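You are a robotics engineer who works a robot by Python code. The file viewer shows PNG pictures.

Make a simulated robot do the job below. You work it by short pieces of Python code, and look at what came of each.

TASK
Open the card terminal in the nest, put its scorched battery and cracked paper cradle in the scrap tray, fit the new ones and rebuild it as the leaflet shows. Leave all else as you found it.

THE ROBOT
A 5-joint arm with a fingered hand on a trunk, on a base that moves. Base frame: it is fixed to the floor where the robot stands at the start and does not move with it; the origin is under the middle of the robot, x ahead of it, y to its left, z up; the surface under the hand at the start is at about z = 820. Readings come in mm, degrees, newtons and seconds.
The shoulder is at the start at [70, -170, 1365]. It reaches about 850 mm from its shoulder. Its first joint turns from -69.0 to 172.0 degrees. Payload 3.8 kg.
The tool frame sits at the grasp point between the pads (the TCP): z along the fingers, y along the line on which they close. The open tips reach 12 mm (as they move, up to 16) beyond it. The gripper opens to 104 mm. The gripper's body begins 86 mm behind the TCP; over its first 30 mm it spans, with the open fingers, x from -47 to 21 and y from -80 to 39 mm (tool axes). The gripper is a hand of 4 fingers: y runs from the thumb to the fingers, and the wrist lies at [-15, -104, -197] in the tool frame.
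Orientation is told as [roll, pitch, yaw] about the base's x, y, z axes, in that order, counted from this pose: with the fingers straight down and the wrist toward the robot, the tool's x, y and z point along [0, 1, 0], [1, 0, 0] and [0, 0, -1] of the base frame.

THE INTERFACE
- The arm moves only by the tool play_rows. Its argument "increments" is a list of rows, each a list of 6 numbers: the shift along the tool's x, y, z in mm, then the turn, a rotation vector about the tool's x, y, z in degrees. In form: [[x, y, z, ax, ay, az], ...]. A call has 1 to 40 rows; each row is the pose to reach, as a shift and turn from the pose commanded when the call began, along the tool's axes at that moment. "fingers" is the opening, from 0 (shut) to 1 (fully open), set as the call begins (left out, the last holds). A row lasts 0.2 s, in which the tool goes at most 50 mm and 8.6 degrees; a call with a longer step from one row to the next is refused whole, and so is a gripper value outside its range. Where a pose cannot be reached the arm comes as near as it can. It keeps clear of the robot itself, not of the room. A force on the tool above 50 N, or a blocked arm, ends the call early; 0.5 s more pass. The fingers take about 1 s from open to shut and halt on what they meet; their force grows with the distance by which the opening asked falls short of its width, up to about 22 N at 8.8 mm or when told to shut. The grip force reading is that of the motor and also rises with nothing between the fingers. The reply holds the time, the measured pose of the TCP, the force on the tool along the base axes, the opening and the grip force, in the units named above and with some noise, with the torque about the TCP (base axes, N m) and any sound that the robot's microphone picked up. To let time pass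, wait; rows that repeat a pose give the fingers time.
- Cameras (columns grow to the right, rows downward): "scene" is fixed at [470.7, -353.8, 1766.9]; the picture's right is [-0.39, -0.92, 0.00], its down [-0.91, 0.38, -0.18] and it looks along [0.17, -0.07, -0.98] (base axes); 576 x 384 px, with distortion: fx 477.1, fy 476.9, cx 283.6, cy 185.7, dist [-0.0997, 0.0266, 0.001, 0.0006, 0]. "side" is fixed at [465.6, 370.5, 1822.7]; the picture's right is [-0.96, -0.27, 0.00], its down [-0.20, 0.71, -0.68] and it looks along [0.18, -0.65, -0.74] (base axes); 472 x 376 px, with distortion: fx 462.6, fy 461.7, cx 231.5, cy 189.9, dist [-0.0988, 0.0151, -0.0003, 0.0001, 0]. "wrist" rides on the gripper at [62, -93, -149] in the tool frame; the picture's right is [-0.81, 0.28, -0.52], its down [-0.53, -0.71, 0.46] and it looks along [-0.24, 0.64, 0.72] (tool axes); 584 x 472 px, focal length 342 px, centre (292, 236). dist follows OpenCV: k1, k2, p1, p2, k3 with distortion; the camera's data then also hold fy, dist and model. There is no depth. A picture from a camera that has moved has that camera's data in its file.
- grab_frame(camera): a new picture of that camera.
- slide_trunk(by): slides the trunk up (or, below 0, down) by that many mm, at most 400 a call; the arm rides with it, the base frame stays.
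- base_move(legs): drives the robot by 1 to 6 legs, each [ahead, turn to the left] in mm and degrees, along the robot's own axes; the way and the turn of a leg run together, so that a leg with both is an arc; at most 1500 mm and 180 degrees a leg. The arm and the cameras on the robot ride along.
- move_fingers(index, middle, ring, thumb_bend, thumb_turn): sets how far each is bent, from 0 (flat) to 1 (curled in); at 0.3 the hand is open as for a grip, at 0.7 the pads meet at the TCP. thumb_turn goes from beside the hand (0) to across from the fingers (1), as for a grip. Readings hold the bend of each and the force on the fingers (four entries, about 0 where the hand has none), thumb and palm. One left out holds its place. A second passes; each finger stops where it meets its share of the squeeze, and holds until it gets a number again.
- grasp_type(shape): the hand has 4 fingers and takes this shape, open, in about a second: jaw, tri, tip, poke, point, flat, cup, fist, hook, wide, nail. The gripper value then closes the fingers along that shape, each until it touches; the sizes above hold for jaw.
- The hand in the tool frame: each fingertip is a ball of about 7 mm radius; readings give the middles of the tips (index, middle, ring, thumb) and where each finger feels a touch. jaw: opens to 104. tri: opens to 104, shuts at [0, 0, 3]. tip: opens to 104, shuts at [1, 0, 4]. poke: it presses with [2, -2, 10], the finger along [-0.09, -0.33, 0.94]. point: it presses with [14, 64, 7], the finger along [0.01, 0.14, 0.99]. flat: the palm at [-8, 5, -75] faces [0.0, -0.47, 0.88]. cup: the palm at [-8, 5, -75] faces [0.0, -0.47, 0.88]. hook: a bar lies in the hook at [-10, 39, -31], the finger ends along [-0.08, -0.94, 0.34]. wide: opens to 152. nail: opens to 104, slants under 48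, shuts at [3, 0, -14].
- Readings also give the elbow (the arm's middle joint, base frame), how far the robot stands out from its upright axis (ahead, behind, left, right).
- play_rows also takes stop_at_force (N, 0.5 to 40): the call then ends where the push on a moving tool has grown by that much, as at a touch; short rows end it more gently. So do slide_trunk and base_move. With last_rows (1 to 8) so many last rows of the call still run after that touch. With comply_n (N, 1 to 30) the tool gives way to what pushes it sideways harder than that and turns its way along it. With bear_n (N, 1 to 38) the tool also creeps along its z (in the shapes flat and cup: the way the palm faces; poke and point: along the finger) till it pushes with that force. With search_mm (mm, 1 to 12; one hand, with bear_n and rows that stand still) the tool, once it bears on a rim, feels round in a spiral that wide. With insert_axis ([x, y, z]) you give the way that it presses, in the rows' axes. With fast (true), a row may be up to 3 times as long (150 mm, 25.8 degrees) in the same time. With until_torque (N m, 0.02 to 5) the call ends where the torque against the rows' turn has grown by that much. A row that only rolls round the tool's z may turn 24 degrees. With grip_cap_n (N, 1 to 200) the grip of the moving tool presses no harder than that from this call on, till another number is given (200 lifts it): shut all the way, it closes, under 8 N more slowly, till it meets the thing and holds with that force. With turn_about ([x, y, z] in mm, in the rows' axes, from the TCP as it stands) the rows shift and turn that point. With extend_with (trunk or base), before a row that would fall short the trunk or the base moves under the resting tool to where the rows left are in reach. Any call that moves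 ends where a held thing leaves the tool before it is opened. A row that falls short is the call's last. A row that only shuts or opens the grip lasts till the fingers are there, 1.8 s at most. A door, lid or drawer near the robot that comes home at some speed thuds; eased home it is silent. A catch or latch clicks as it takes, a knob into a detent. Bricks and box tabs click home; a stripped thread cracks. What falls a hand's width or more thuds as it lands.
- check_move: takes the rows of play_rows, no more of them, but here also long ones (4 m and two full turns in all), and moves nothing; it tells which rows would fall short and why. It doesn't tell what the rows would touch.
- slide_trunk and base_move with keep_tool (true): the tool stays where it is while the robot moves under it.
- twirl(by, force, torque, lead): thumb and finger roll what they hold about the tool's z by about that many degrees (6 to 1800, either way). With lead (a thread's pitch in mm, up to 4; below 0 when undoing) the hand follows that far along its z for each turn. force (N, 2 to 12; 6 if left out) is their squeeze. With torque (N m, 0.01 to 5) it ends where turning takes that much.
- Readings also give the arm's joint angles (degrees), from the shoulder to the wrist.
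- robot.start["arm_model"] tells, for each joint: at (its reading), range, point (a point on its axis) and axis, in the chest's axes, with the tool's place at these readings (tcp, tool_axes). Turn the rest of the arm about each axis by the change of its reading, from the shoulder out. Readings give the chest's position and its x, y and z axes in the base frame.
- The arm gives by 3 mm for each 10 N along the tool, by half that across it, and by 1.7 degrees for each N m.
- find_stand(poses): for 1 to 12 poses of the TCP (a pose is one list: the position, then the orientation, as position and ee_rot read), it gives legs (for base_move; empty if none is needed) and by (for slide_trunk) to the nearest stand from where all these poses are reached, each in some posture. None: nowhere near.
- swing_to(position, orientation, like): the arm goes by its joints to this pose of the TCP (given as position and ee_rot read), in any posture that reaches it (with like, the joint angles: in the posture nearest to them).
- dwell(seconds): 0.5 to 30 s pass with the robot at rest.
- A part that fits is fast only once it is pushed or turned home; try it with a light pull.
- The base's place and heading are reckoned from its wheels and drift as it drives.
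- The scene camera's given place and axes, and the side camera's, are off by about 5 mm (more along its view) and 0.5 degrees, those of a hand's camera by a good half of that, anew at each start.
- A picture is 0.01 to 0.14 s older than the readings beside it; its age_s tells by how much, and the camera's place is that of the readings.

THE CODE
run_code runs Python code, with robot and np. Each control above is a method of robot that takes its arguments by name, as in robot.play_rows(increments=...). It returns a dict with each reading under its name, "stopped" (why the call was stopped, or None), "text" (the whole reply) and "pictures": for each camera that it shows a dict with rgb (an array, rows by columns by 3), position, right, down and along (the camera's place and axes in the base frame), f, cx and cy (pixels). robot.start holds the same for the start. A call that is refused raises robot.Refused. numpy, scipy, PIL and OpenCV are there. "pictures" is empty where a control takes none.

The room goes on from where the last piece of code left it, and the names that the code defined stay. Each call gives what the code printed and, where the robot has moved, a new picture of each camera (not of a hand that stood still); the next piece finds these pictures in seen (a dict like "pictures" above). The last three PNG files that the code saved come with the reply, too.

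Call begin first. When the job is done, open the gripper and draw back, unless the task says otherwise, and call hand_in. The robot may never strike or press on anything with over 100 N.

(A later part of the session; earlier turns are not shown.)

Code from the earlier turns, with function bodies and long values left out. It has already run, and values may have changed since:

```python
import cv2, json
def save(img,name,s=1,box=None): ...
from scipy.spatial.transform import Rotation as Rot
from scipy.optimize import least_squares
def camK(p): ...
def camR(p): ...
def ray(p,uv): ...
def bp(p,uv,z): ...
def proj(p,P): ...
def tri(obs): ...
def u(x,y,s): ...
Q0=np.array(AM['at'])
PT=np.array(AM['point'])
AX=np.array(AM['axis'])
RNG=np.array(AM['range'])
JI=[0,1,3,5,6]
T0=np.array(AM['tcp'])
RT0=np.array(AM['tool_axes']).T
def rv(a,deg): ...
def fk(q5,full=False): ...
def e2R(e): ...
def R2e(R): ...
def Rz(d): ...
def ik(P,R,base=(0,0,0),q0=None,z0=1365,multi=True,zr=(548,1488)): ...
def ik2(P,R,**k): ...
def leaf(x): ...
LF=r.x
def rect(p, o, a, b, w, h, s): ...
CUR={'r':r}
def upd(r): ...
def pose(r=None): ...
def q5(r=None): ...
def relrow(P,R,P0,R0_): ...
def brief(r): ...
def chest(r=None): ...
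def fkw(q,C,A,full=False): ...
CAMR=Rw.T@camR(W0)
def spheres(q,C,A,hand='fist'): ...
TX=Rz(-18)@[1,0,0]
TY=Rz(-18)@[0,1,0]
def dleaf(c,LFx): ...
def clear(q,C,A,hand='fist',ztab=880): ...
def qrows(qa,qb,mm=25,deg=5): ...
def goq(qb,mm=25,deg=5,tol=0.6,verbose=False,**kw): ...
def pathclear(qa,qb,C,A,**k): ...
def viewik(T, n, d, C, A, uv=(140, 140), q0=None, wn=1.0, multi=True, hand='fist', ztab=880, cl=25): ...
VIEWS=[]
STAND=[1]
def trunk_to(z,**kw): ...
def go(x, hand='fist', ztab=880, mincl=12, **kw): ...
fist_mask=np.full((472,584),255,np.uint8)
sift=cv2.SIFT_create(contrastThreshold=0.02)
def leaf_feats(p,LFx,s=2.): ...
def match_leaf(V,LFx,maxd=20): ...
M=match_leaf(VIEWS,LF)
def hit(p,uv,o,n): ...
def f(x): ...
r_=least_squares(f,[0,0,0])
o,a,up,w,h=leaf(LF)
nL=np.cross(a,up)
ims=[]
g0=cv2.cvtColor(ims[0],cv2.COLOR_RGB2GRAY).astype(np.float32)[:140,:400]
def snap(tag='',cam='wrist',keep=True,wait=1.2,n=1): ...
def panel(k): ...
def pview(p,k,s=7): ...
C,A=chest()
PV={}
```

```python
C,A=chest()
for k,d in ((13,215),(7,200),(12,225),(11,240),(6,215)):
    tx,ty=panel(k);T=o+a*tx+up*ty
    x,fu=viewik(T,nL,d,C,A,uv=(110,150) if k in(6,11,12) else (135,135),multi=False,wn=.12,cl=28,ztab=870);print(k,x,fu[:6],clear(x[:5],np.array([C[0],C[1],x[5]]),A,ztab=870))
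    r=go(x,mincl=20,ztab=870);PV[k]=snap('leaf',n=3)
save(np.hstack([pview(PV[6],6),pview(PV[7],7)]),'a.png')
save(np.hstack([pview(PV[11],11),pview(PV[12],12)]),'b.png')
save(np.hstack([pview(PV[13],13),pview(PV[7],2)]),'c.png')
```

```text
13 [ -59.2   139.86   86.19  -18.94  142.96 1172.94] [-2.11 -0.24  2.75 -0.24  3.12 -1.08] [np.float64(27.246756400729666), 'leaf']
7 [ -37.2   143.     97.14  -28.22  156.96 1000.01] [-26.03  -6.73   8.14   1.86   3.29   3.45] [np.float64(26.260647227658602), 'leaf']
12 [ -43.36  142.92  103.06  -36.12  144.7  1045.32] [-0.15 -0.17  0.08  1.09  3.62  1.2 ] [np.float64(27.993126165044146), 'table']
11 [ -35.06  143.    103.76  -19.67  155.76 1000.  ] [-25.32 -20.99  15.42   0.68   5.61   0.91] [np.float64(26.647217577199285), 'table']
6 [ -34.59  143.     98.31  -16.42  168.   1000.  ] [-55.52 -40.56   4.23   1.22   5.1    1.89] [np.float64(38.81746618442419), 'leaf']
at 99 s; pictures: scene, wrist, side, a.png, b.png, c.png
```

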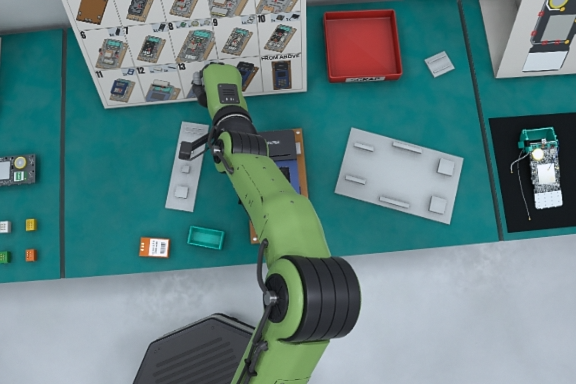

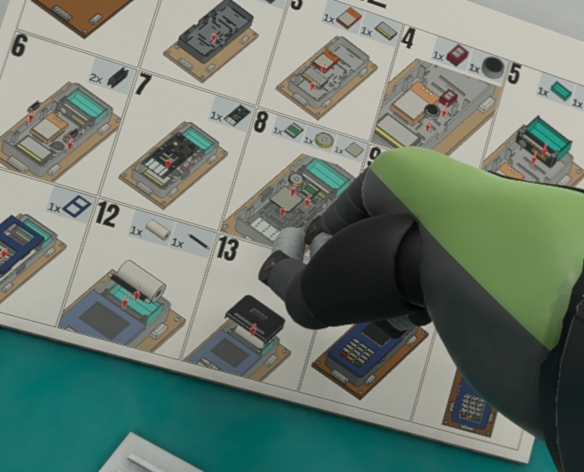

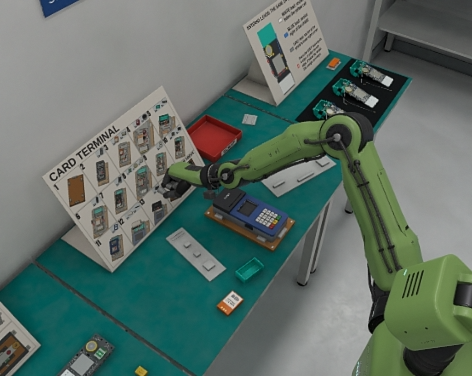

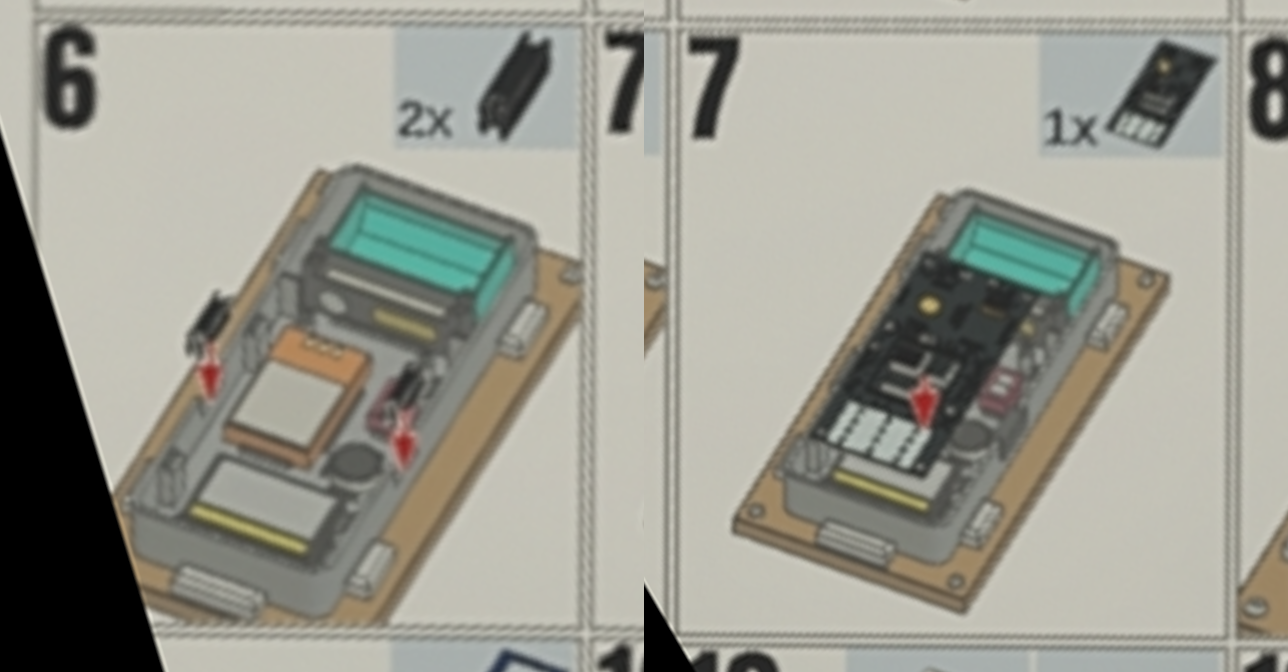

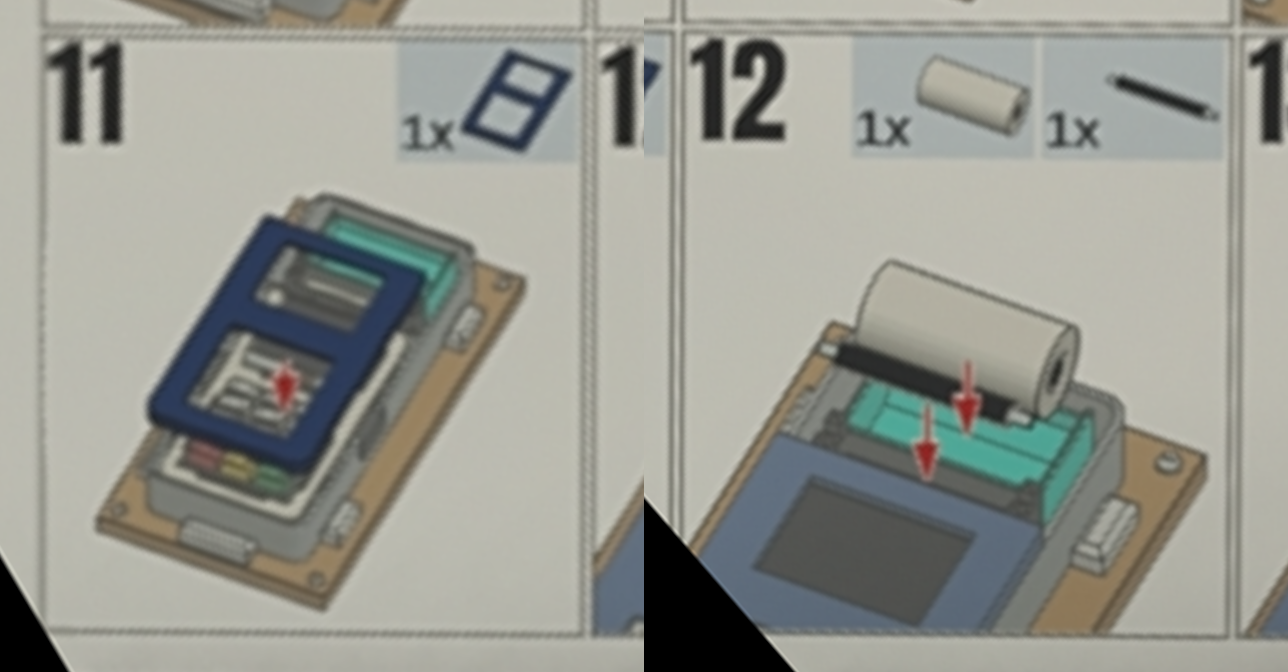

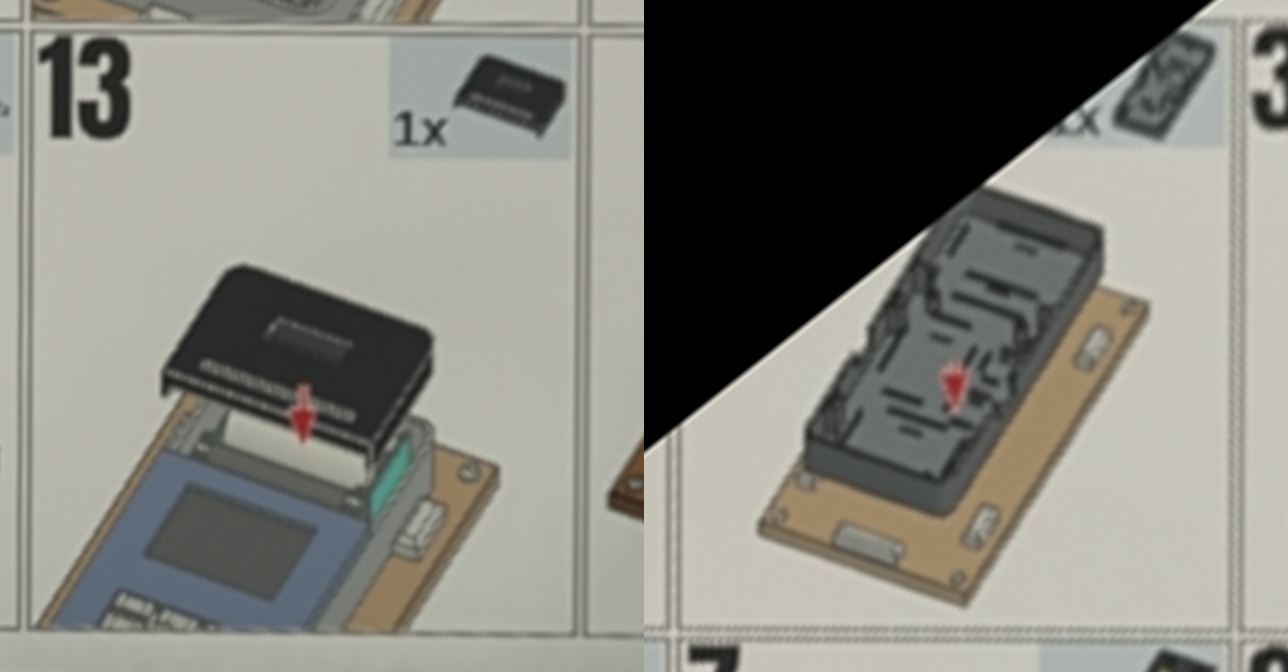

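```python
AXn=[AX[i]/np.linalg.norm(AX[i]) for i in JI];PTn=[PT[i] for i in JI]
def rod(k,th):
    K=np.array([[0,-k[2],k[1]],[k[2],0,-k[0]],[-k[1],k[0],0]]);return np.eye(3)+np.sin(th)*K+(1-np.cos(th))*K@K
u_,s_,vt=np.linalg.svd(RT0);RT0=u_@vt
def fkj(q):
    R=np.eye(3);t=np.zeros(3);pts=[];ax=[]
    for k in range(5):
        pts.append(R@PTn[k]+t);ax.append(R@AXn[k])
        Ri=rod(AXn[k],np.radians(q[k]-Q0[JI[k]]));t=R@(PTn[k]-Ri@PTn[k])+t;R=R@Ri
    return R@T0+t,R@RT0,pts,ax
def fk(q,full=False):
    p,r_,pts,ax=fkj(q);return (p,r_,pts) if full else (p,r_)
def rlog(R): return Rot.from_matrix(R).as_rotvec()
def jac(q):
    p,r_,pts,ax=fkj(q);J=np.zeros((6,6))
    for k in range(5): J[:3,k]=np.cross(ax[k],p-pts[k]);J[3:,k]=ax[k]
    J[:,:5]*=np.pi/180;J[2,5]=1
    return p,r_,J
def ikl(Pl,Rl,x0,lim=True,it=40):
    x=np.array(x0,float)
    for i in range(it):
        p,r_,J=jac(x[:5]);e=np.r_[Pl-p-[0,0,x[5]],rlog(Rl@r_.T)]
        if np.linalg.norm(e[:3])<.005 and np.linalg.norm(e[3:])<2e-5:
            if lim and (np.any(x[:5]<RNG[JI,0]+1) or np.any(x[:5]>RNG[JI,1]-1) or x[5]<960 or x[5]>1486): return None
            return x
        try: d=np.linalg.solve(J,e)
        except: return None
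        x+=d*min(1,12/max(np.abs(d[:5]).max(),abs(d[5])/8,1e-9))
    return None
XN=np.array([-50,110,95,10,90,1230.])
for yaw in (-30,-18,0,20,45,60,72,85):
    print('yaw',yaw,' cols x=300..700 step 40; trunk z')
    for y in range(-150,-751,-50):
        s=''
        for x in range(300,701,40):
            q=ikl(np.array([x,y,860.]),e2R([0,0,yaw]),XN)
            s+=' %4d'%q[5] if q is not None else '    .'
        print('  %5d'%y,s)
C,A=chest()
x=ikl(A.T@(np.array([640,-400,1000])-[C[0],C[1],0]),A.T@e2R([0,0,10]),XN);print(x)
r=go(x);print(brief(r));p=snap('t')
```

```text
yaw -30  cols x=300..700 step 40; trunk z
   -150     .    .    .    .    .    .    .    .    .    .    .
   -200     .    .    .    .    .    .    .    .    .    .    .
   -250     .    .    .    .    .    .    .    .    .    .    .
   -300     .    .    .    .    .    .    .    .    .    .    .
   -350  1251    .    .    .    .    .    .    .    .    .    .
   -400  1303 1277    .    .    .    .    .    .    .    .    .
   -450  1335 1300 1288    .    .    .    .    .    .    .    .
   -500  1349 1315 1296    .    .    .    .    .    .    .    .
   -550  1351 1320 1298 1281    .    .    .    .    .    .    .
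   -600  1342 1314 1290 1270    .    .    .    .    .    .    .
   -650  1324 1297 1273 1249 1225    .    .    .    .    .    .
   -700  1293 1267 1240 1212 1180    .    .    .    .    .    .
   -750  1246 1218 1185 1146    .    .    .    .    .    .    .
yaw -18  cols x=300..700 step 40; trunk z
   -150     .    .    .    .    .    .    .    .    .    .    .
   -200     .    .    .    .    .    .    .    .    .    .    .
   -250     .    .    .    .    .    .    .    .    .    .    .
   -300     .    .    .    .    .    .    .    .    .    .    .
   -350  1286 1253 1246 1250    .    .    .    .    .    .    .
   -400  1330 1288 1268 1258 1253    .    .    .    .    .    .
   -450  1351 1312 1286 1268 1254 1243    .    .    .    .    .
   -500  1358 1324 1295 1273 1253 1235 1216    .    .    .    .
   -550  1355 1324 1295 1270 1245 1221 1196 1166    .    .    .
   -600  1342 1313 1284 1256 1228 1198 1164 1121    .    .    .
   -650  1318 1290 1261 1230 1197 1159 1110 1017    .    .    .
   -700  1280 1252 1220 1184 1141 1079    .    .    .    .    .
   -750  1220 1188 1147 1087    .    .    .    .    .    .    .
yaw 0  cols x=300..700 step 40; trunk z
   -150     .    .    .    .    .    .    .    .    .    .    .
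   -200     .    .    .    .    .    .    .    .    .    .    .
   -250     .    .    . 1180    .    .    .    .    .    .    .
   -300  1263 1233 1217 1205 1194 1181    .    .    .    .    .
   -350  1312 1277 1251 1230 1212 1193 1171 1145    .    .    .
   -400  1340 1306 1277 1251 1226 1202 1175 1143 1104    .    .
   -450  1353 1322 1292 1263 1234 1205 1173 1135 1087 1016    .
   -500  1355 1326 1295 1265 1234 1200 1162 1117 1055    .    .
   -550  1347 1318 1288 1256 1222 1184 1139 1081  971    .    .
   -600  1328 1300 1269 1235 1197 1151 1093  982    .    .    .
   -650  1296 1267 1234 1196 1149 1086    .    .    .    .    .
   -700  1245 1213 1174 1122 1026    .    .    .    .    .    .
   -750  1151 1097    .    .    .    .    .    .    .    .    .
yaw 20  cols x=300..700 step 40; trunk z
   -150     .    .    .    .    .    .    .    .    .    .    .
   -200     .    .    . 1105    .    .    .    .    .    .    .
   -250     . 1209 1187 1163 1134 1094    .    .    .    .    .
   -300  1286 1258 1231 1203 1172 1136 1088    .    .    .    .
   -350  1318 1290 1261 1231 1199 1161 1114 1049    .    .    .
   -400  1337 1309 1280 1249 1214 1174 1125 1059    .    .    .
   -450  1343 1316 1287 1255 1218 1175 1122 1049    .    .    .
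   -500  1339 1313 1283 1249 1210 1163 1103 1007    .    .    .
   -550  1325 1298 1267 1231 1188 1134 1056    .    .    .    .
   -600  1298 1270 1237 1196 1145 1070    .    .    .    .    .
   -650  1255 1223 1184 1131 1041    .    .    .    .    .    .
   -700  1179 1134 1049    .    .    .    .    .    .    .    .
   -750     .    .    .    .    .    .    .    .    .    .    .
yaw 45  cols x=300..700 step 40; trunk z
   -150     .    .    .    .    .    .    .    .    .    .    .
   -200     . 1172 1136 1083    .    .    .    .    .    .    .
   -250  1255 1229 1197 1157 1101  991    .    .    .    .    .
   -300  1291 1265 1235 1198 1151 1083    .    .    .    .    .
   -350  1312 1287 1257 1221 1176 1116 1012    .    .    .    .
   -400  1323 1297 1267 1231 1186 1127 1030    .    .    .    .
   -450  1322 1297 1266 1229 1182 1119 1007    .    .    .    .
   -500  1312 1285 1253 1213 1162 1088    .    .    .    .    .
   -550  1289 1261 1226 1180 1117  979    .    .    .    .    .
   -600  1251 1219 1176 1115    .    .    .    .    .    .    .
   -650  1185 1139 1053    .    .    .    .    .    .    .    .
   -700     .    .    .    .    .    .    .    .    .    .    .
   -750     .    .    .    .    .    .    .    .    .    .    .
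yaw 60  cols x=300..700 step 40; trunk z
   -150     .    .    .    .    .    .    .    .    .    .    .
   -200  1207 1175 1129 1044    .    .    .    .    .    .    .
   -250  1257 1229 1193 1143 1061    .    .    .    .    .    .
   -300  1288 1261 1228 1186 1126 1010    .    .    .    .    .
   -350  1306 1280 1248 1208 1154 1069    .    .    .    .    .
   -400  1313 1287 1255 1215 1162 1082    .    .    .    .    .
   -450  1310 1283 1250 1208 1152 1064    .    .    .    .    .
   -500  1296 1267 1232 1186 1122  975    .    .    .    .    .
   -550  1269 1238 1197 1141 1043    .    .    .    .    .    .
   -600  1223 1185 1130  992    .    .    .    .    .    .    .
   -650  1134    .    .    .    .    .    .    .    .    .    .
   -700     .    .    .    .    .    .    .    .    .    .    .
   -750     .    .    .    .    .    .    .    .    .    .    .
yaw 72  cols x=300..700 step 40; trunk z
   -150     .    .    .    .    .    .    .    .    .    .    .
   -200  1207 1170 1112    .    .    .    .    .    .    .    .
   -250  1255 1225 1184 1123    .    .    .    .    .    .    .
   -300  1284 1256 1220 1172 1097    .    .    .    .    .    .
   -350  1301 1274 1239 1195 1131  989    .    .    .    .    .
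   -400     . 1279 1245 1201 1139 1024    .    .    .    .    .
   -450     . 1274 1238 1192 1127    .    .    .    .    .    .
   -500     . 1256 1217 1166 1085    .    .    .    .    .    .
   -550     . 1222 1176 1108    .    .    .    .    .    .    .
   -600     . 1160 1086    .    .    .    .    .    .    .    .
   -650  1080    .    .    .    .    .    .    .    .    .    .
   -700     .    .    .    .    .    .    .    .    .    .    .
   -750     .    .    .    .    .    .    .    .    .    .    .
yaw 85  cols x=300..700 step 40; trunk z
   -150     .    .    .    .    .    .    .    .    .    .    .
   -200  1201 1157 1074    .    .    .    .    .    .    .    .
   -250  1252 1218 1171 1092    .    .    .    .    .    .    .
   -300  1281 1251 1212 1155 1051    .    .    .    .    .    .
   -350     . 1269 1232 1182 1105    .    .    .    .    .    .
   -400     .    . 1238 1189 1117    .    .    .    .    .    .
   -450     .    . 1230 1179 1102    .    .    .    .    .    .
   -500     .    . 1207 1149 1042    .    .    .    .    .    .
   -550     .    . 1161 1075    .    .    .    .    .    .    .
   -600     .    .    .    .    .    .    .    .    .    .    .
   -650     .    .    .    .    .    .    .    .    .    .    .
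   -700     .    .    .    .    .    .    .    .    .    .    .
   -750     .    .    .    .    .    .    .    .    .    .    .
[ -50.96  112.33  107.08  -10.65  104.52 1369.23]
P [639.2, -399.9, 999.4] e [0.2, 0.1, 9.8] F [0.3, -0.7, -0.3] q [-51.0, 111.9, 107.1, -10.7, 104.3] chest 1371.1 w 0.0 ff 0.0 stop None
at 109 s; pictures: scene, wrist, side
```

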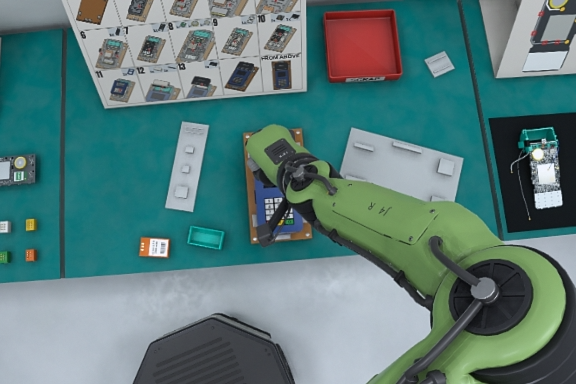

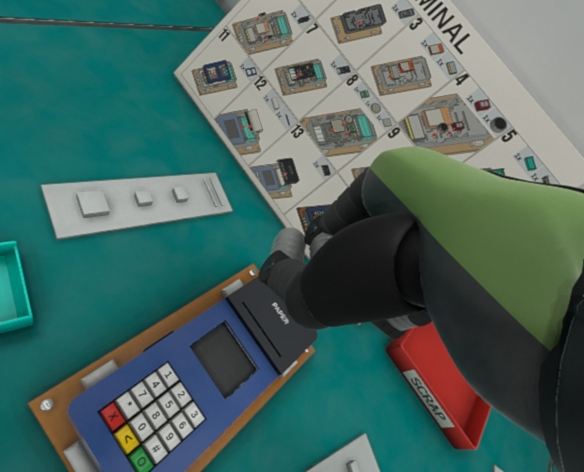

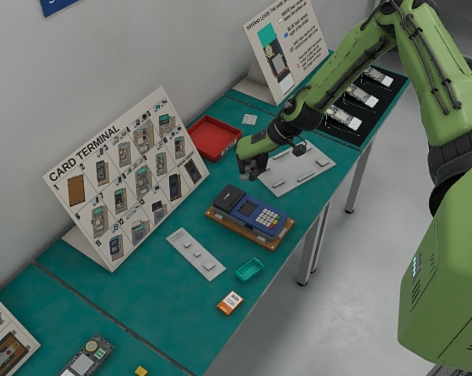

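```python
def ikw(P,R,x0=None,C=None,A=None):
    if C is None: C,A=chest()
    # chest tilt: trunk runs along the chest's z
    x=ikl(A.T@(np.array(P,float)-C)+[0,0,C[2]],A.T@R,XN if x0 is None else x0)
    return x
C,A=chest()
ims=[]
for P_,e in (([660,-430,930],[0,0,72]),([640,-420,960],[0,0,40]),([650,-440,930],[0,0,-15]),([700,-470,940],[0,0,10])):
    x=ikw(P_,e2R(e));print(x)
    if x is None: continue
    r=go(x);p=snap('t',n=2);ims.append(p['rgb'])
save(np.vstack([np.hstack(ims[:2]),np.hstack(ims[2:])]),'a.png',1.3)
```

```text
[ -48.84  123.94   75.22   58.37   65.14 1188.24]
[ -49.73  113.02   92.11   22.69   81.34 1306.06]
[ -59.09  119.42  104.66  -25.03  131.97 1319.5 ]
[ -50.16  118.6    88.05    8.72  110.83 1260.45]
at 132 s; pictures: scene, wrist, side, a.png
```

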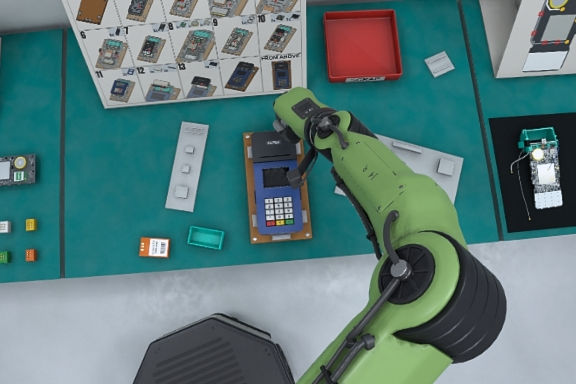

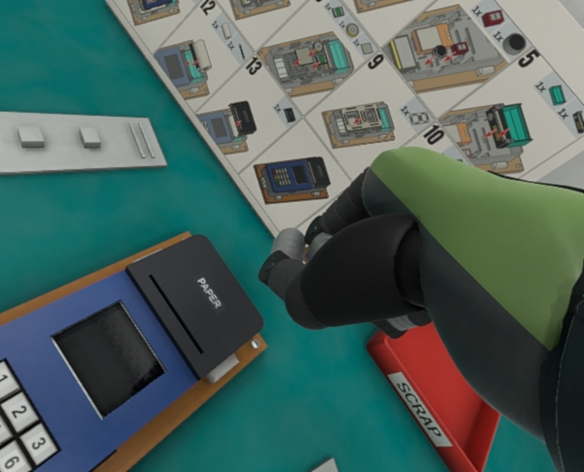

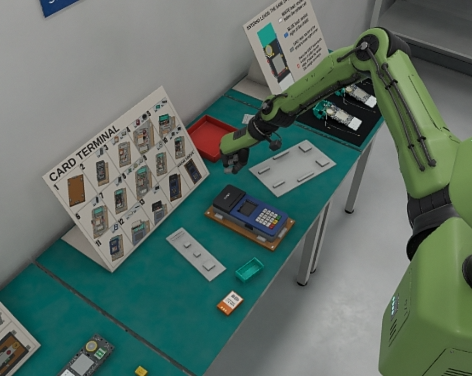

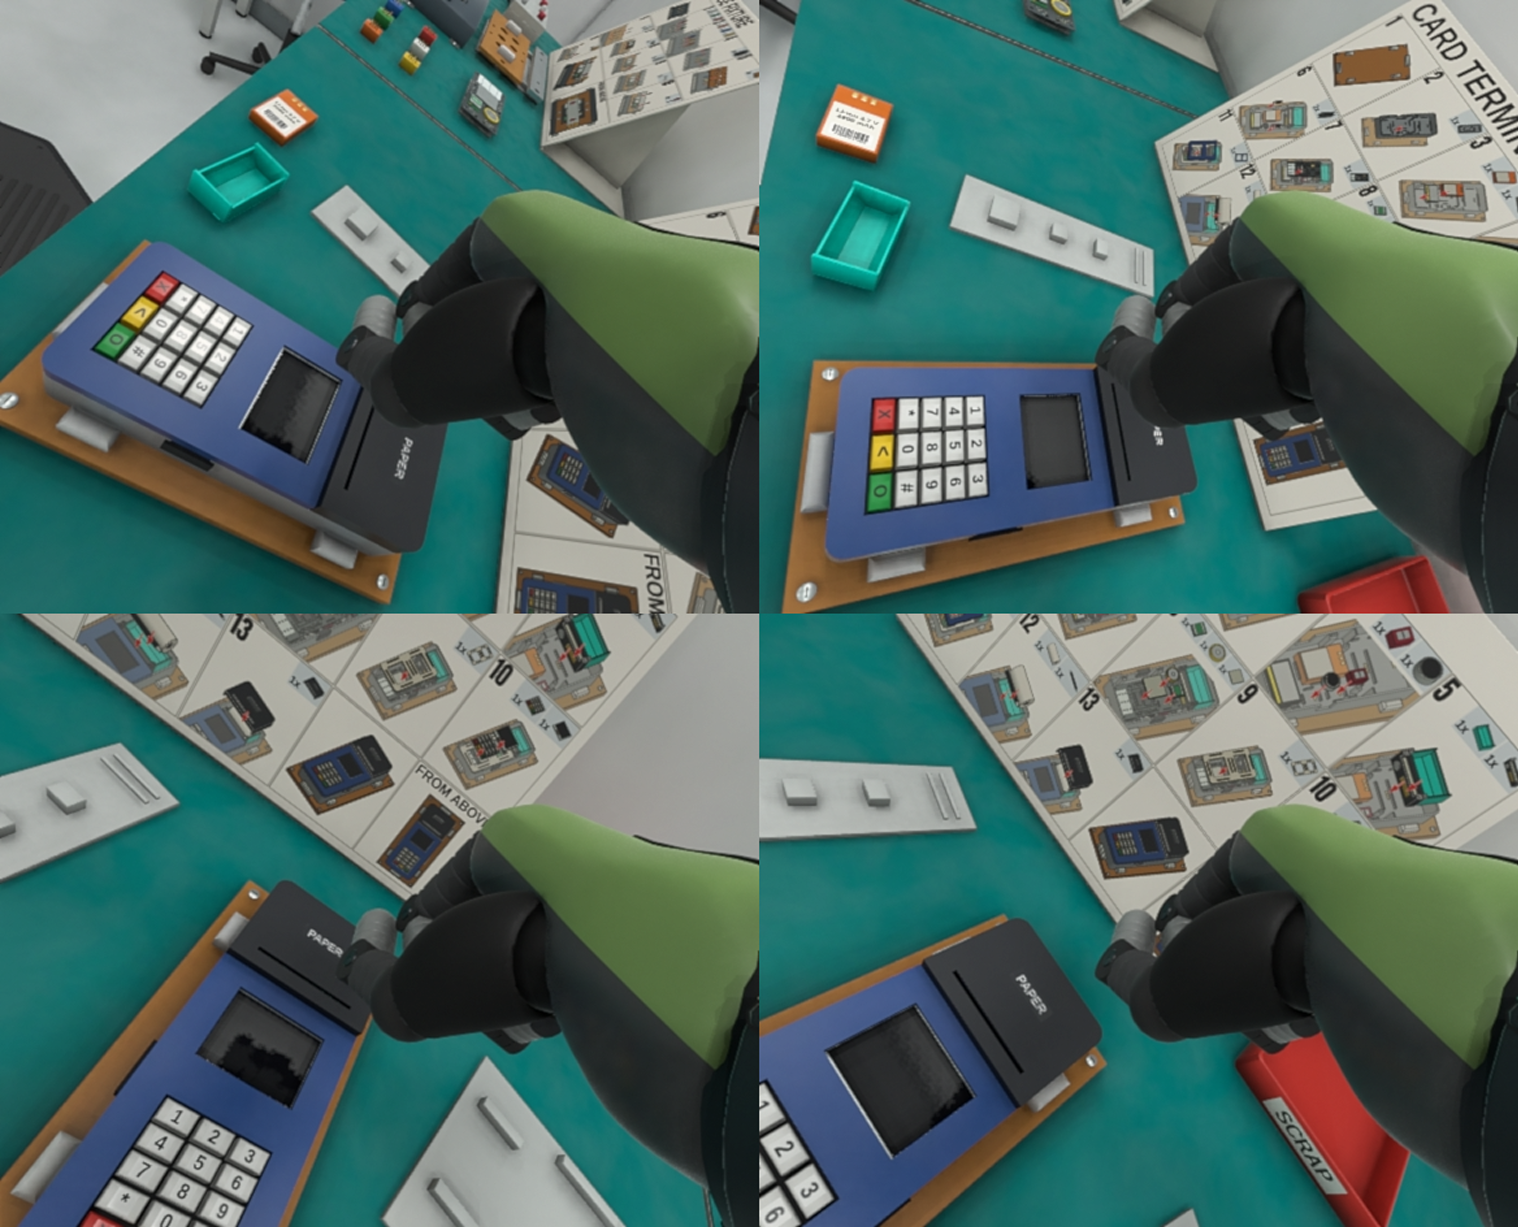

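```python
C,A=chest()
ims=[]
for T,n_,d in (([600,-400,860],[0,0,1],200),([680,-425,860],[0,0,1],200),([620,-405,860],[-.6,.1,.8],215)):
    n_=np.array(n_,float);n_/=np.linalg.norm(n_)
    x,fu=viewik(np.array(T,float),n_,d,C,A,uv=(150,200),multi=False,wn=.3,cl=20,ztab=875);print(x,fu[:6],R2e(fkw(x[:5],C,A)[1]))
    r=go(x,ztab=875);p=snap('t',n=2);ims.append(p['rgb'])
save(np.hstack(ims),'a.png')
LV=[p for p in VIEWS if p['tag']=='leaf']+[p for p in VIEWS if p['tag']=='t'][:5]
M=match_leaf(LV,LF,maxd=8);print(len(M),sum(len(m[2]) for m in M))
```

```text
[ -62.    138.76   97.92   14.03   22.01 1285.72] [0.19 0.2  0.   2.9  4.24 0.44] [-18.99  28.53 110.  ]
[ -62.    143.     90.98   25.89  -12.01 1263.32] [-0.13 -0.14  0.    2.88  3.98  0.4 ] [-20.7   34.92 146.78]
[ -46.82  113.95  122.99  -36.01   22.99 1265.33] [ 0.1   0.01  0.07 -0.07  0.11 -0.06] [-52.21  27.81  60.44]
86 16709
at 150 s; pictures: scene, wrist, side, a.png
```

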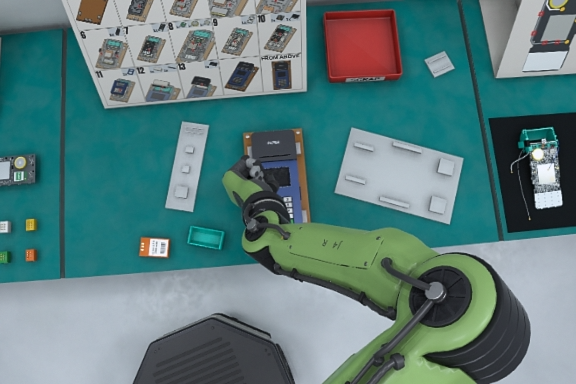

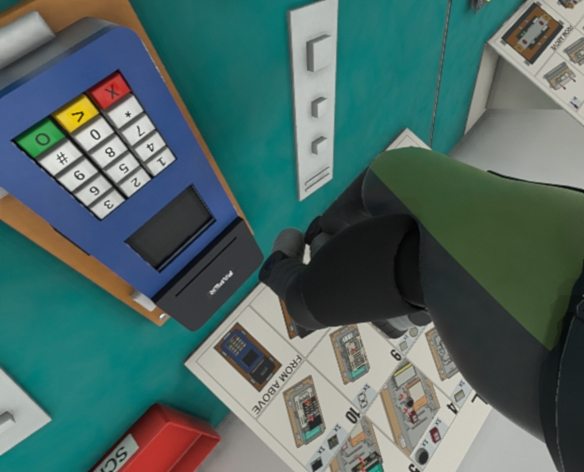

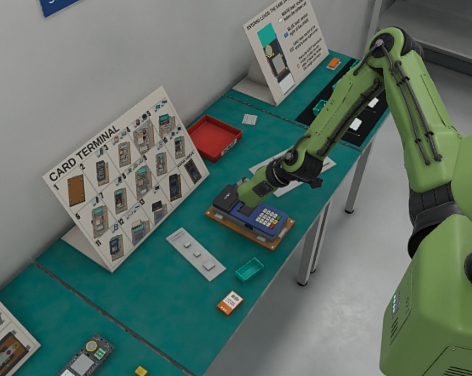

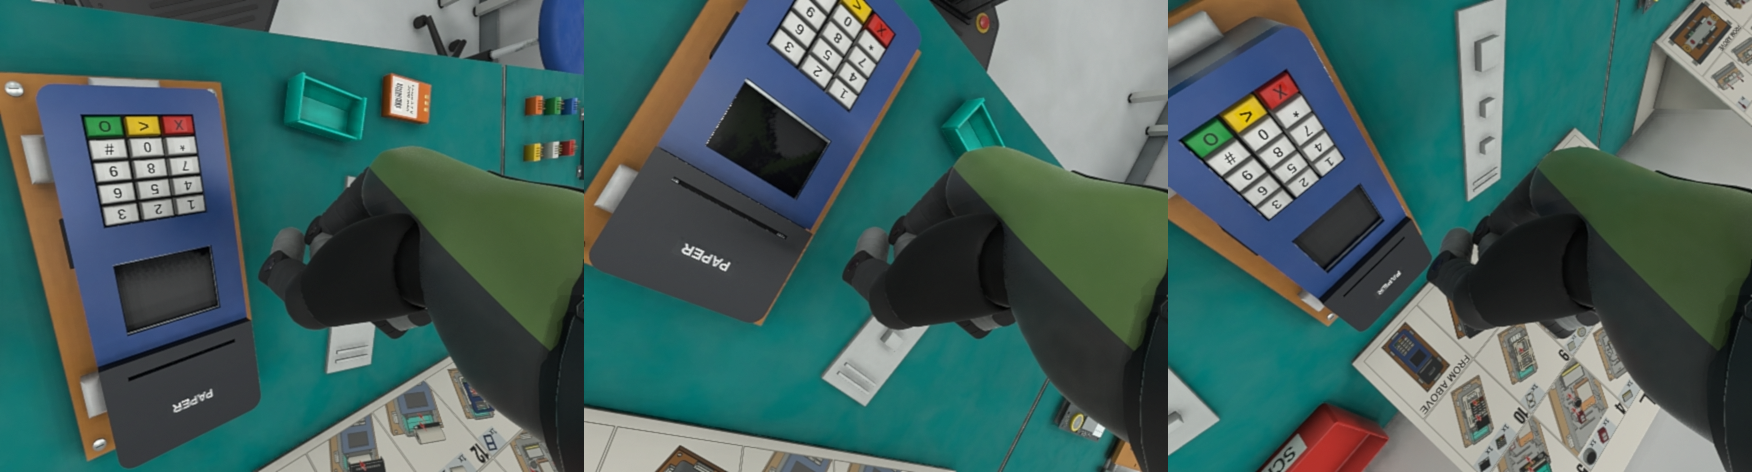

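```python
def plane_feats(p,O,a_,b_,w_,h_,s):
    im=cv2.cvtColor(rect(p,O,a_,b_,w_,h_,s),cv2.COLOR_RGB2GRAY)
    pm=dict(p);pm['rgb']=fist_mask;m=cv2.erode((rect(pm,O,a_,b_,w_,h_,s)>200).astype(np.uint8),np.ones((9,9)))
    k,d=sift.detectAndCompute(im,m)
    if len(k)<5: return None
    xy=np.array([x.pt for x in k]);P=O+((xy[:,:1]+.5)/s)*a_+((xy[:,1:]+.5)/s)*b_
    return proj(p,P),d,xy/s
TV=[p for p in VIEWS if p['tag']=='t']
def tab(X,Y,z): return X*TX+Y*TY+np.array([0,0,z])
ims=[rect(p,tab(850,-125,864),-TY,-TX,130,250,2) for p in TV]
save(np.hstack(ims),'a.png')
LV=VIEWS[:]
M=match_leaf([p for i,p in enumerate(LV) if i not in(15,16)],LF,maxd=8);LV=[p for i,p in enumerate(LV) if i not in(15,16)]
rng=np.random.default_rng(0)
M=[(i,j,A_[s],B_[s]) for i,j,A_,B_ in M for s in [rng.permutation(len(A_))[:60]]]
def corr(p,d):
    q=dict(p);Rc=camR(p);q['position']=p['position']+Rc@d[:3];Rn=Rc@Rot.from_rotvec(np.radians(d[3:6])).as_matrix()
    q['right'],q['down'],q['along']=Rn.T
    if len(d)>6: q['f']=p['f']+d[6];q['cx']=p['cx']+d[7];q['cy']=p['cy']+d[8];q['dist']=np.array([d[9]/100,0,0,0,0])
    return q
def f(x):
    L=LF.copy();L[0]+=x[0];L[2]+=x[1];L[3]+=x[2];o,a,up,w,h=leaf(L);n=np.cross(a,up)
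    V=[corr(p,x[3:]) for p in LV]
    return np.concatenate([(proj(V[j],hit(V[i],A_,o,n))-B_).ravel() for i,j,A_,B_ in M])
for n_ in (9,13):
    r_=least_squares(f,np.zeros(n_),loss='soft_l1',f_scale=.4,diff_step=None);print(r_.x,np.std(r_.fun),np.std(f(np.zeros(n_))))
    print(np.sqrt(np.diag(np.linalg.inv(r_.jac.T@r_.jac)))*.3)
```

```text
[ 4.62 -0.58  0.3  -1.79  0.82  0.63  0.35  0.09 -0.27] 1.0959898787426339 1.7955406672760843
[0.11 0.01 0.01 0.03 0.02 0.02 0.   0.   0.  ]
[ 6.1  -0.75  0.48 -1.39  1.55 -2.14  0.22  0.5  -0.23  4.02  3.1   1.36 -0.27] 1.0164661172938074 1.7955406672760843
[0.11 0.01 0.01 0.03 0.03 0.06 0.01 0.01 0.   0.08 0.05 0.07 0.02]
at 150 s; pictures: none, as the robot has not moved
```

```python
def fastcam(p,d,e=None):
    Rc=camR(p);pos=p['position']+Rc@d[:3];Rn=Rc@Rot.from_rotvec(np.radians(d[3:6])).as_matrix()
    if e is not None:
        pos=pos+e[:3];Rn=Rot.from_rotvec(np.radians(e[3:6])).as_matrix()@Rn
    return pos,Rn
def tr(ci,cj,A_,o,n,K):
    f_,cx,cy,k1=K
    x=(A_-[cx,cy])/f_;x=x*(1-k1*(x**2).sum(1,keepdims=True))
    v=np.c_[x,np.ones(len(x))]@ci[1].T;t=((o-ci[0])@n)/(v@n);P=(ci[0]+v*t[:,None]-cj[0])@cj[1]
    y=P[:,:2]/P[:,2:];y=y*(1+k1*(y**2).sum(1,keepdims=True))
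    return y*f_+[cx,cy]
N=len(LV)
def f(x,intr=True,sp=1.,sr=.15):
    L=LF.copy();L[0]+=x[0];L[2]+=x[1];L[3]+=x[2];o,a,up,w,h=leaf(L);n=np.cross(a,up)
    K=(342.2+x[9],292+x[10],236+x[11],x[12]/100)
    E=x[13:].reshape(N,6);V=[fastcam(p,x[3:9],E[i]) for i,p in enumerate(LV)]
    return np.concatenate([(tr(V[i],V[j],A_,o,n,K)-B_).ravel() for i,j,A_,B_ in M]+[(E/[sp,sp,sp,sr,sr,sr]).ravel()*1.,x[9:13]*(0.001 if intr else 100)])
for intr in (True,False):
    r_=least_squares(f,np.zeros(13+6*N),loss='soft_l1',f_scale=.5,kwargs=dict(intr=intr),max_nfev=15)
    print(r_.x[:13],np.std(r_.fun[:-6*N-4]),np.median(np.abs(r_.fun[:-6*N-4])))
    E=r_.x[13:].reshape(N,6)
    for i in range(N): print(E[i],q5(LV[i]['r']),LV[i]['r']['chest position'],LV[i]['r']['chest axes'][2])
save(np.hstack(ims),'a.png')
```

```text
[ 5.53 -0.43  0.69 -2.37 -0.2   0.89  0.31  0.12 -0.16  0.2  -0.49 -0.34  0.03] 0.22664479623914918 0.12282749464102949
[-1.13  0.16 -0.95  0.03 -0.03 -0.08] [-44.  143.   83.5 -32.3 141.1] [191.0, -0.9, 1081.8] [0.0001, -0.0003, 1.0]
[ 0.03  0.43 -0.37  0.01  0.02  0.02] [-61.4 141.4  57.4 -13.7  96.8] [190.0, -0.1, 1237.4] [0.0001, -0.0003, 1.0]
[ 0.28 -0.52 -0.52 -0.04 -0.04  0.04] [-46.8 143.   91.9 -41.2 125.3] [189.9, -0.5, 1096.4] [0.0001, -0.0002, 1.0]
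[ 0.34 -0.41 -0.06  0.01 -0.01  0.01] [-58.  143.2  79.3 -32.9 103.1] [190.4, -0.5, 1203.1] [0.0001, -0.0003, 1.0]
[-0.05 -0.6   0.27  0.01  0.05 -0.08] [-59.  136.   71.9 -25.3 100.1] [190.2, -1.7, 1212.0] [0.0, -0.0003, 1.0]
[-0.62 -0.7   0.61  0.01 -0.03 -0.02] [-59.9 140.4  86.  -19.3 143.4] [190.0, -0.8, 1175.9] [0.0001, -0.0003, 1.0]
[ 0.69 -0.03  0.02  0.05 -0.05 -0.01] [-37.4 143.   97.  -28.4 157.1] [189.6, 0.1, 1000.5] [0.0, -0.0002, 1.0]
[ 0.32  0.7   0.29 -0.02  0.04 -0.01] [-43.7 143.1 102.6 -35.8 145.5] [189.3, -1.5, 1048.8] [0.0, -0.0002, 1.0]
[-1.16 -0.23  1.18  0.03  0.01 -0.04] [-35.1 143.  104.  -20.1 155.2] [190.3, -0.8, 999.4] [0.0, -0.0002, 1.0]
[ 0.22 -0.04 -0.95 -0.07 -0.04  0.03] [-34.5 142.9  98.3 -16.3 168.2] [190.3, -0.8, 999.4] [0.0, -0.0002, 1.0]
[-0.86  0.12  0.53 -0.08  0.    0.08] [-51.  111.9 107.1 -10.8 104.3] [191.1, -0.1, 1371.0] [0.0, -0.0003, 1.0]
[ 0.28  0.33  0.17 -0.01  0.02 -0.02] [-49.  124.2  75.3  58.2  65.1] [188.9, 0.1, 1190.5] [0.0001, -0.0003, 1.0]
[ 0.23  0.2   0.35 -0.    0.04  0.08] [-49.6 113.2  92.2  22.9  81.5] [189.7, -0.7, 1305.4] [0.0, -0.0003, 1.0]
[-0.05  0.36 -0.5   0.03  0.1   0.04] [-59.  119.5 104.5 -24.7 132. ] [189.9, -1.9, 1319.4] [0.0, -0.0003, 1.0]
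[ 0.24 -0.07 -0.08 -0.01 -0.04  0.  ] [-50.3 118.7  88.1   8.5 110.9] [189.2, -0.4, 1260.8] [0.0, -0.0003, 1.0]
[-0.33  0.06 -0.14  0.06 -0.05 -0.01] [-46.4 113.5 123.2 -36.2  22.4] [189.7, -0.2, 1267.1] [0.0, -0.0003, 1.0]
[ 0.8  -0.17  0.53 -0.67  0.13 -0.3   0.37 -0.05 -0.31  0.   -0.   -0.   -0.02] 0.22997691656399186 0.12706007686443854
[-0.79  0.41 -0.6   0.09 -0.02 -0.06] [-44.  143.   83.5 -32.3 141.1] [191.0, -0.9, 1081.8] [0.0001, -0.0003, 1.0]
[ 0.39  0.23 -0.38  0.05  0.04  0.16] [-61.4 141.4  57.4 -13.7  96.8] [190.0, -0.1, 1237.4] [0.0001, -0.0003, 1.0]
[ 0.34 -0.65 -0.28  0.   -0.1   0.08] [-46.8 143.   91.9 -41.2 125.3] [189.9, -0.5, 1096.4] [0.0001, -0.0002, 1.0]
[ 0.33 -0.51 -0.21  0.01 -0.11  0.07] [-58.  143.2  79.3 -32.9 103.1] [190.4, -0.5, 1203.1] [0.0001, -0.0003, 1.0]
[ 0.14 -0.42  0.23 -0.04 -0.01 -0.09] [-59.  136.   71.9 -25.3 100.1] [190.2, -1.7, 1212.0] [0.0, -0.0003, 1.0]
[-0.94 -0.53  0.56 -0.01 -0.01 -0.01] [-59.9 140.4  86.  -19.3 143.4] [190.0, -0.8, 1175.9] [0.0001, -0.0003, 1.0]
[0.67 0.11 0.57 0.11 0.01 0.  ] [-37.4 143.   97.  -28.4 157.1] [189.6, 0.1, 1000.5] [0.0, -0.0002, 1.0]
[0.12 0.47 0.68 0.02 0.04 0.02] [-43.7 143.1 102.6 -35.8 145.5] [189.3, -1.5, 1048.8] [0.0, -0.0002, 1.0]
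[-1.4  -0.2   1.22  0.04  0.01 -0.02] [-35.1 143.  104.  -20.1 155.2] [190.3, -0.8, 999.4] [0.0, -0.0002, 1.0]
[ 0.14  0.27 -0.57 -0.05  0.06  0.03] [-34.5 142.9  98.3 -16.3 168.2] [190.3, -0.8, 999.4] [0.0, -0.0002, 1.0]
[-0.59  0.08  0.16 -0.17  0.05  0.06] [-51.  111.9 107.1 -10.8 104.3] [191.1, -0.1, 1371.0] [0.0, -0.0003, 1.0]
[ 0.03  0.25 -0.02  0.1   0.1   0.06] [-49.  124.2  75.3  58.2  65.1] [188.9, 0.1, 1190.5] [0.0001, -0.0003, 1.0]
[ 0.15  0.42 -0.11 -0.01  0.04  0.07] [-49.6 113.2  92.2  22.9  81.5] [189.7, -0.7, 1305.4] [0.0, -0.0003, 1.0]
[ 0.16  0.19 -0.36 -0.05  0.21  0.02] [-59.  119.5 104.5 -24.7 132. ] [189.9, -1.9, 1319.4] [0.0, -0.0003, 1.0]
[ 0.19  0.27 -0.38 -0.07 -0.02  0.01] [-50.3 118.7  88.1   8.5 110.9] [189.2, -0.4, 1260.8] [0.0, -0.0003, 1.0]
[ 0.15 -0.22  0.02  0.13 -0.11  0.  ] [-46.4 113.5 123.2 -36.2  22.4] [189.7, -0.2, 1267.1] [0.0, -0.0003, 1.0]
at 150 s; pictures: none, as the robot has not moved
```

```python
L=[]
for p in VIEWS:
    P,R=pose(p['r']);Rt=camR(p)@CAMR.T
    C_,A_=chest(p['r']);Pf,Rf,pts=fkw(q5(p['r']),C_,A_,True)
    L.append(np.r_[Rt.T@(p['position']-P),Rot.from_matrix(R.T@Rt).as_rotvec(degrees=True),Pf-P,Rot.from_matrix(Rf@R.T).as_rotvec(degrees=True),pts[2]-p['r']['elbow']])
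L=np.array(L);print(L);print(L.mean(0));print(L.std(0))
save(np.hstack(ims[:6]),'a.png')
```

```text
[[  62.04  -90.77 -147.19    0.11    0.08   -0.2     1.81    0.4     0.19    0.01   -0.05    0.01    3.43   -1.75    3.8 ]
 [  61.    -93.23 -147.04    0.06    0.1    -0.05   -0.28    0.46   -1.36    0.02    0.08    0.04   -1.2     1.01   -0.78]
 [  61.61  -92.25 -149.31    0.19    0.01   -0.08   -0.02    1.      1.47   -0.07   -0.07   -0.04   -1.9    -0.02    0.69]
 [  61.47  -92.87 -147.79    0.13    0.1    -0.06    0.45   -0.2     0.92    0.14   -0.07   -0.06    0.79    4.55    3.18]
 [  61.89  -92.69 -147.79    0.01    0.07   -0.15   -0.32   -1.57   -0.4     0.03    0.05   -0.02    0.98   -0.46    0.64]
 [  62.28  -92.25 -148.04    0.25   -0.07   -0.19   -0.73    0.46    0.19   -0.13    0.24    0.02   -0.45    0.61   -2.72]
 [  60.71  -92.97 -148.94    0.02    0.02   -0.26   -1.12    0.51   -1.13    0.     -0.04    0.02   -1.13    0.53   -1.98]
 [  60.96  -92.72 -147.76    0.05    0.1    -0.15   -0.73   -0.55    1.05    0.02    0.01   -0.04    0.64   -3.66    0.72]
 [  62.26  -91.61 -147.51    0.04   -0.06   -0.22    0.25    0.44    0.81   -0.17   -0.07   -0.05   -0.21    0.22   -0.19]
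 [  62.    -91.65 -150.18    0.06    0.16   -0.14    0.36   -0.33    1.12    0.04   -0.09   -0.      1.04    1.24   -0.51]
 [  60.78  -93.1  -147.99   -0.07    0.04   -0.14   -0.24   -0.17    0.67   -0.13   -0.16   -0.04    1.64    4.3     1.  ]
 [  62.16  -93.63 -149.36    0.04    0.04   -0.22   -0.41    1.02    1.37   -0.08   -0.07   -0.02   -0.19    1.78   -1.43]
 [  61.67  -93.63 -147.75   -0.05   -0.17   -0.16   -0.81    0.28    0.26   -0.06   -0.14    0.09   -2.16   -1.54   -1.64]
 [  61.64  -91.75 -149.57    0.07   -0.09   -0.05    0.41   -1.13    0.35   -0.2     0.06   -0.08    1.22   -1.12   -1.55]
 [  61.04  -93.63 -148.73    0.12    0.21   -0.16   -1.53   -0.31    0.67    0.17    0.02   -0.08    0.13    0.45    0.69]
 [  63.11  -92.72 -147.76    0.06   -0.02   -0.27   -0.02    0.52   -1.04    0.03    0.03    0.06   -1.47   -0.45    2.62]
 [  63.9   -93.35 -148.03    0.14    0.06   -0.19   -0.72    0.04   -0.15    0.06    0.02   -0.02   -1.53   -2.87   -0.63]
 [  61.24  -93.28 -148.01    0.01    0.07   -0.15    0.04    0.8     0.73    0.07   -0.09    0.06   -0.75   -0.54   -1.36]]
[  61.77  -92.67 -148.26    0.07    0.04   -0.16   -0.2     0.09    0.32   -0.01   -0.02   -0.01   -0.06    0.13    0.03]
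[0.8  0.79 0.85 0.08 0.09 0.06 0.72 0.68 0.82 0.1  0.09 0.05 1.4  2.04 1.76]
at 150 s; pictures: a.png
```

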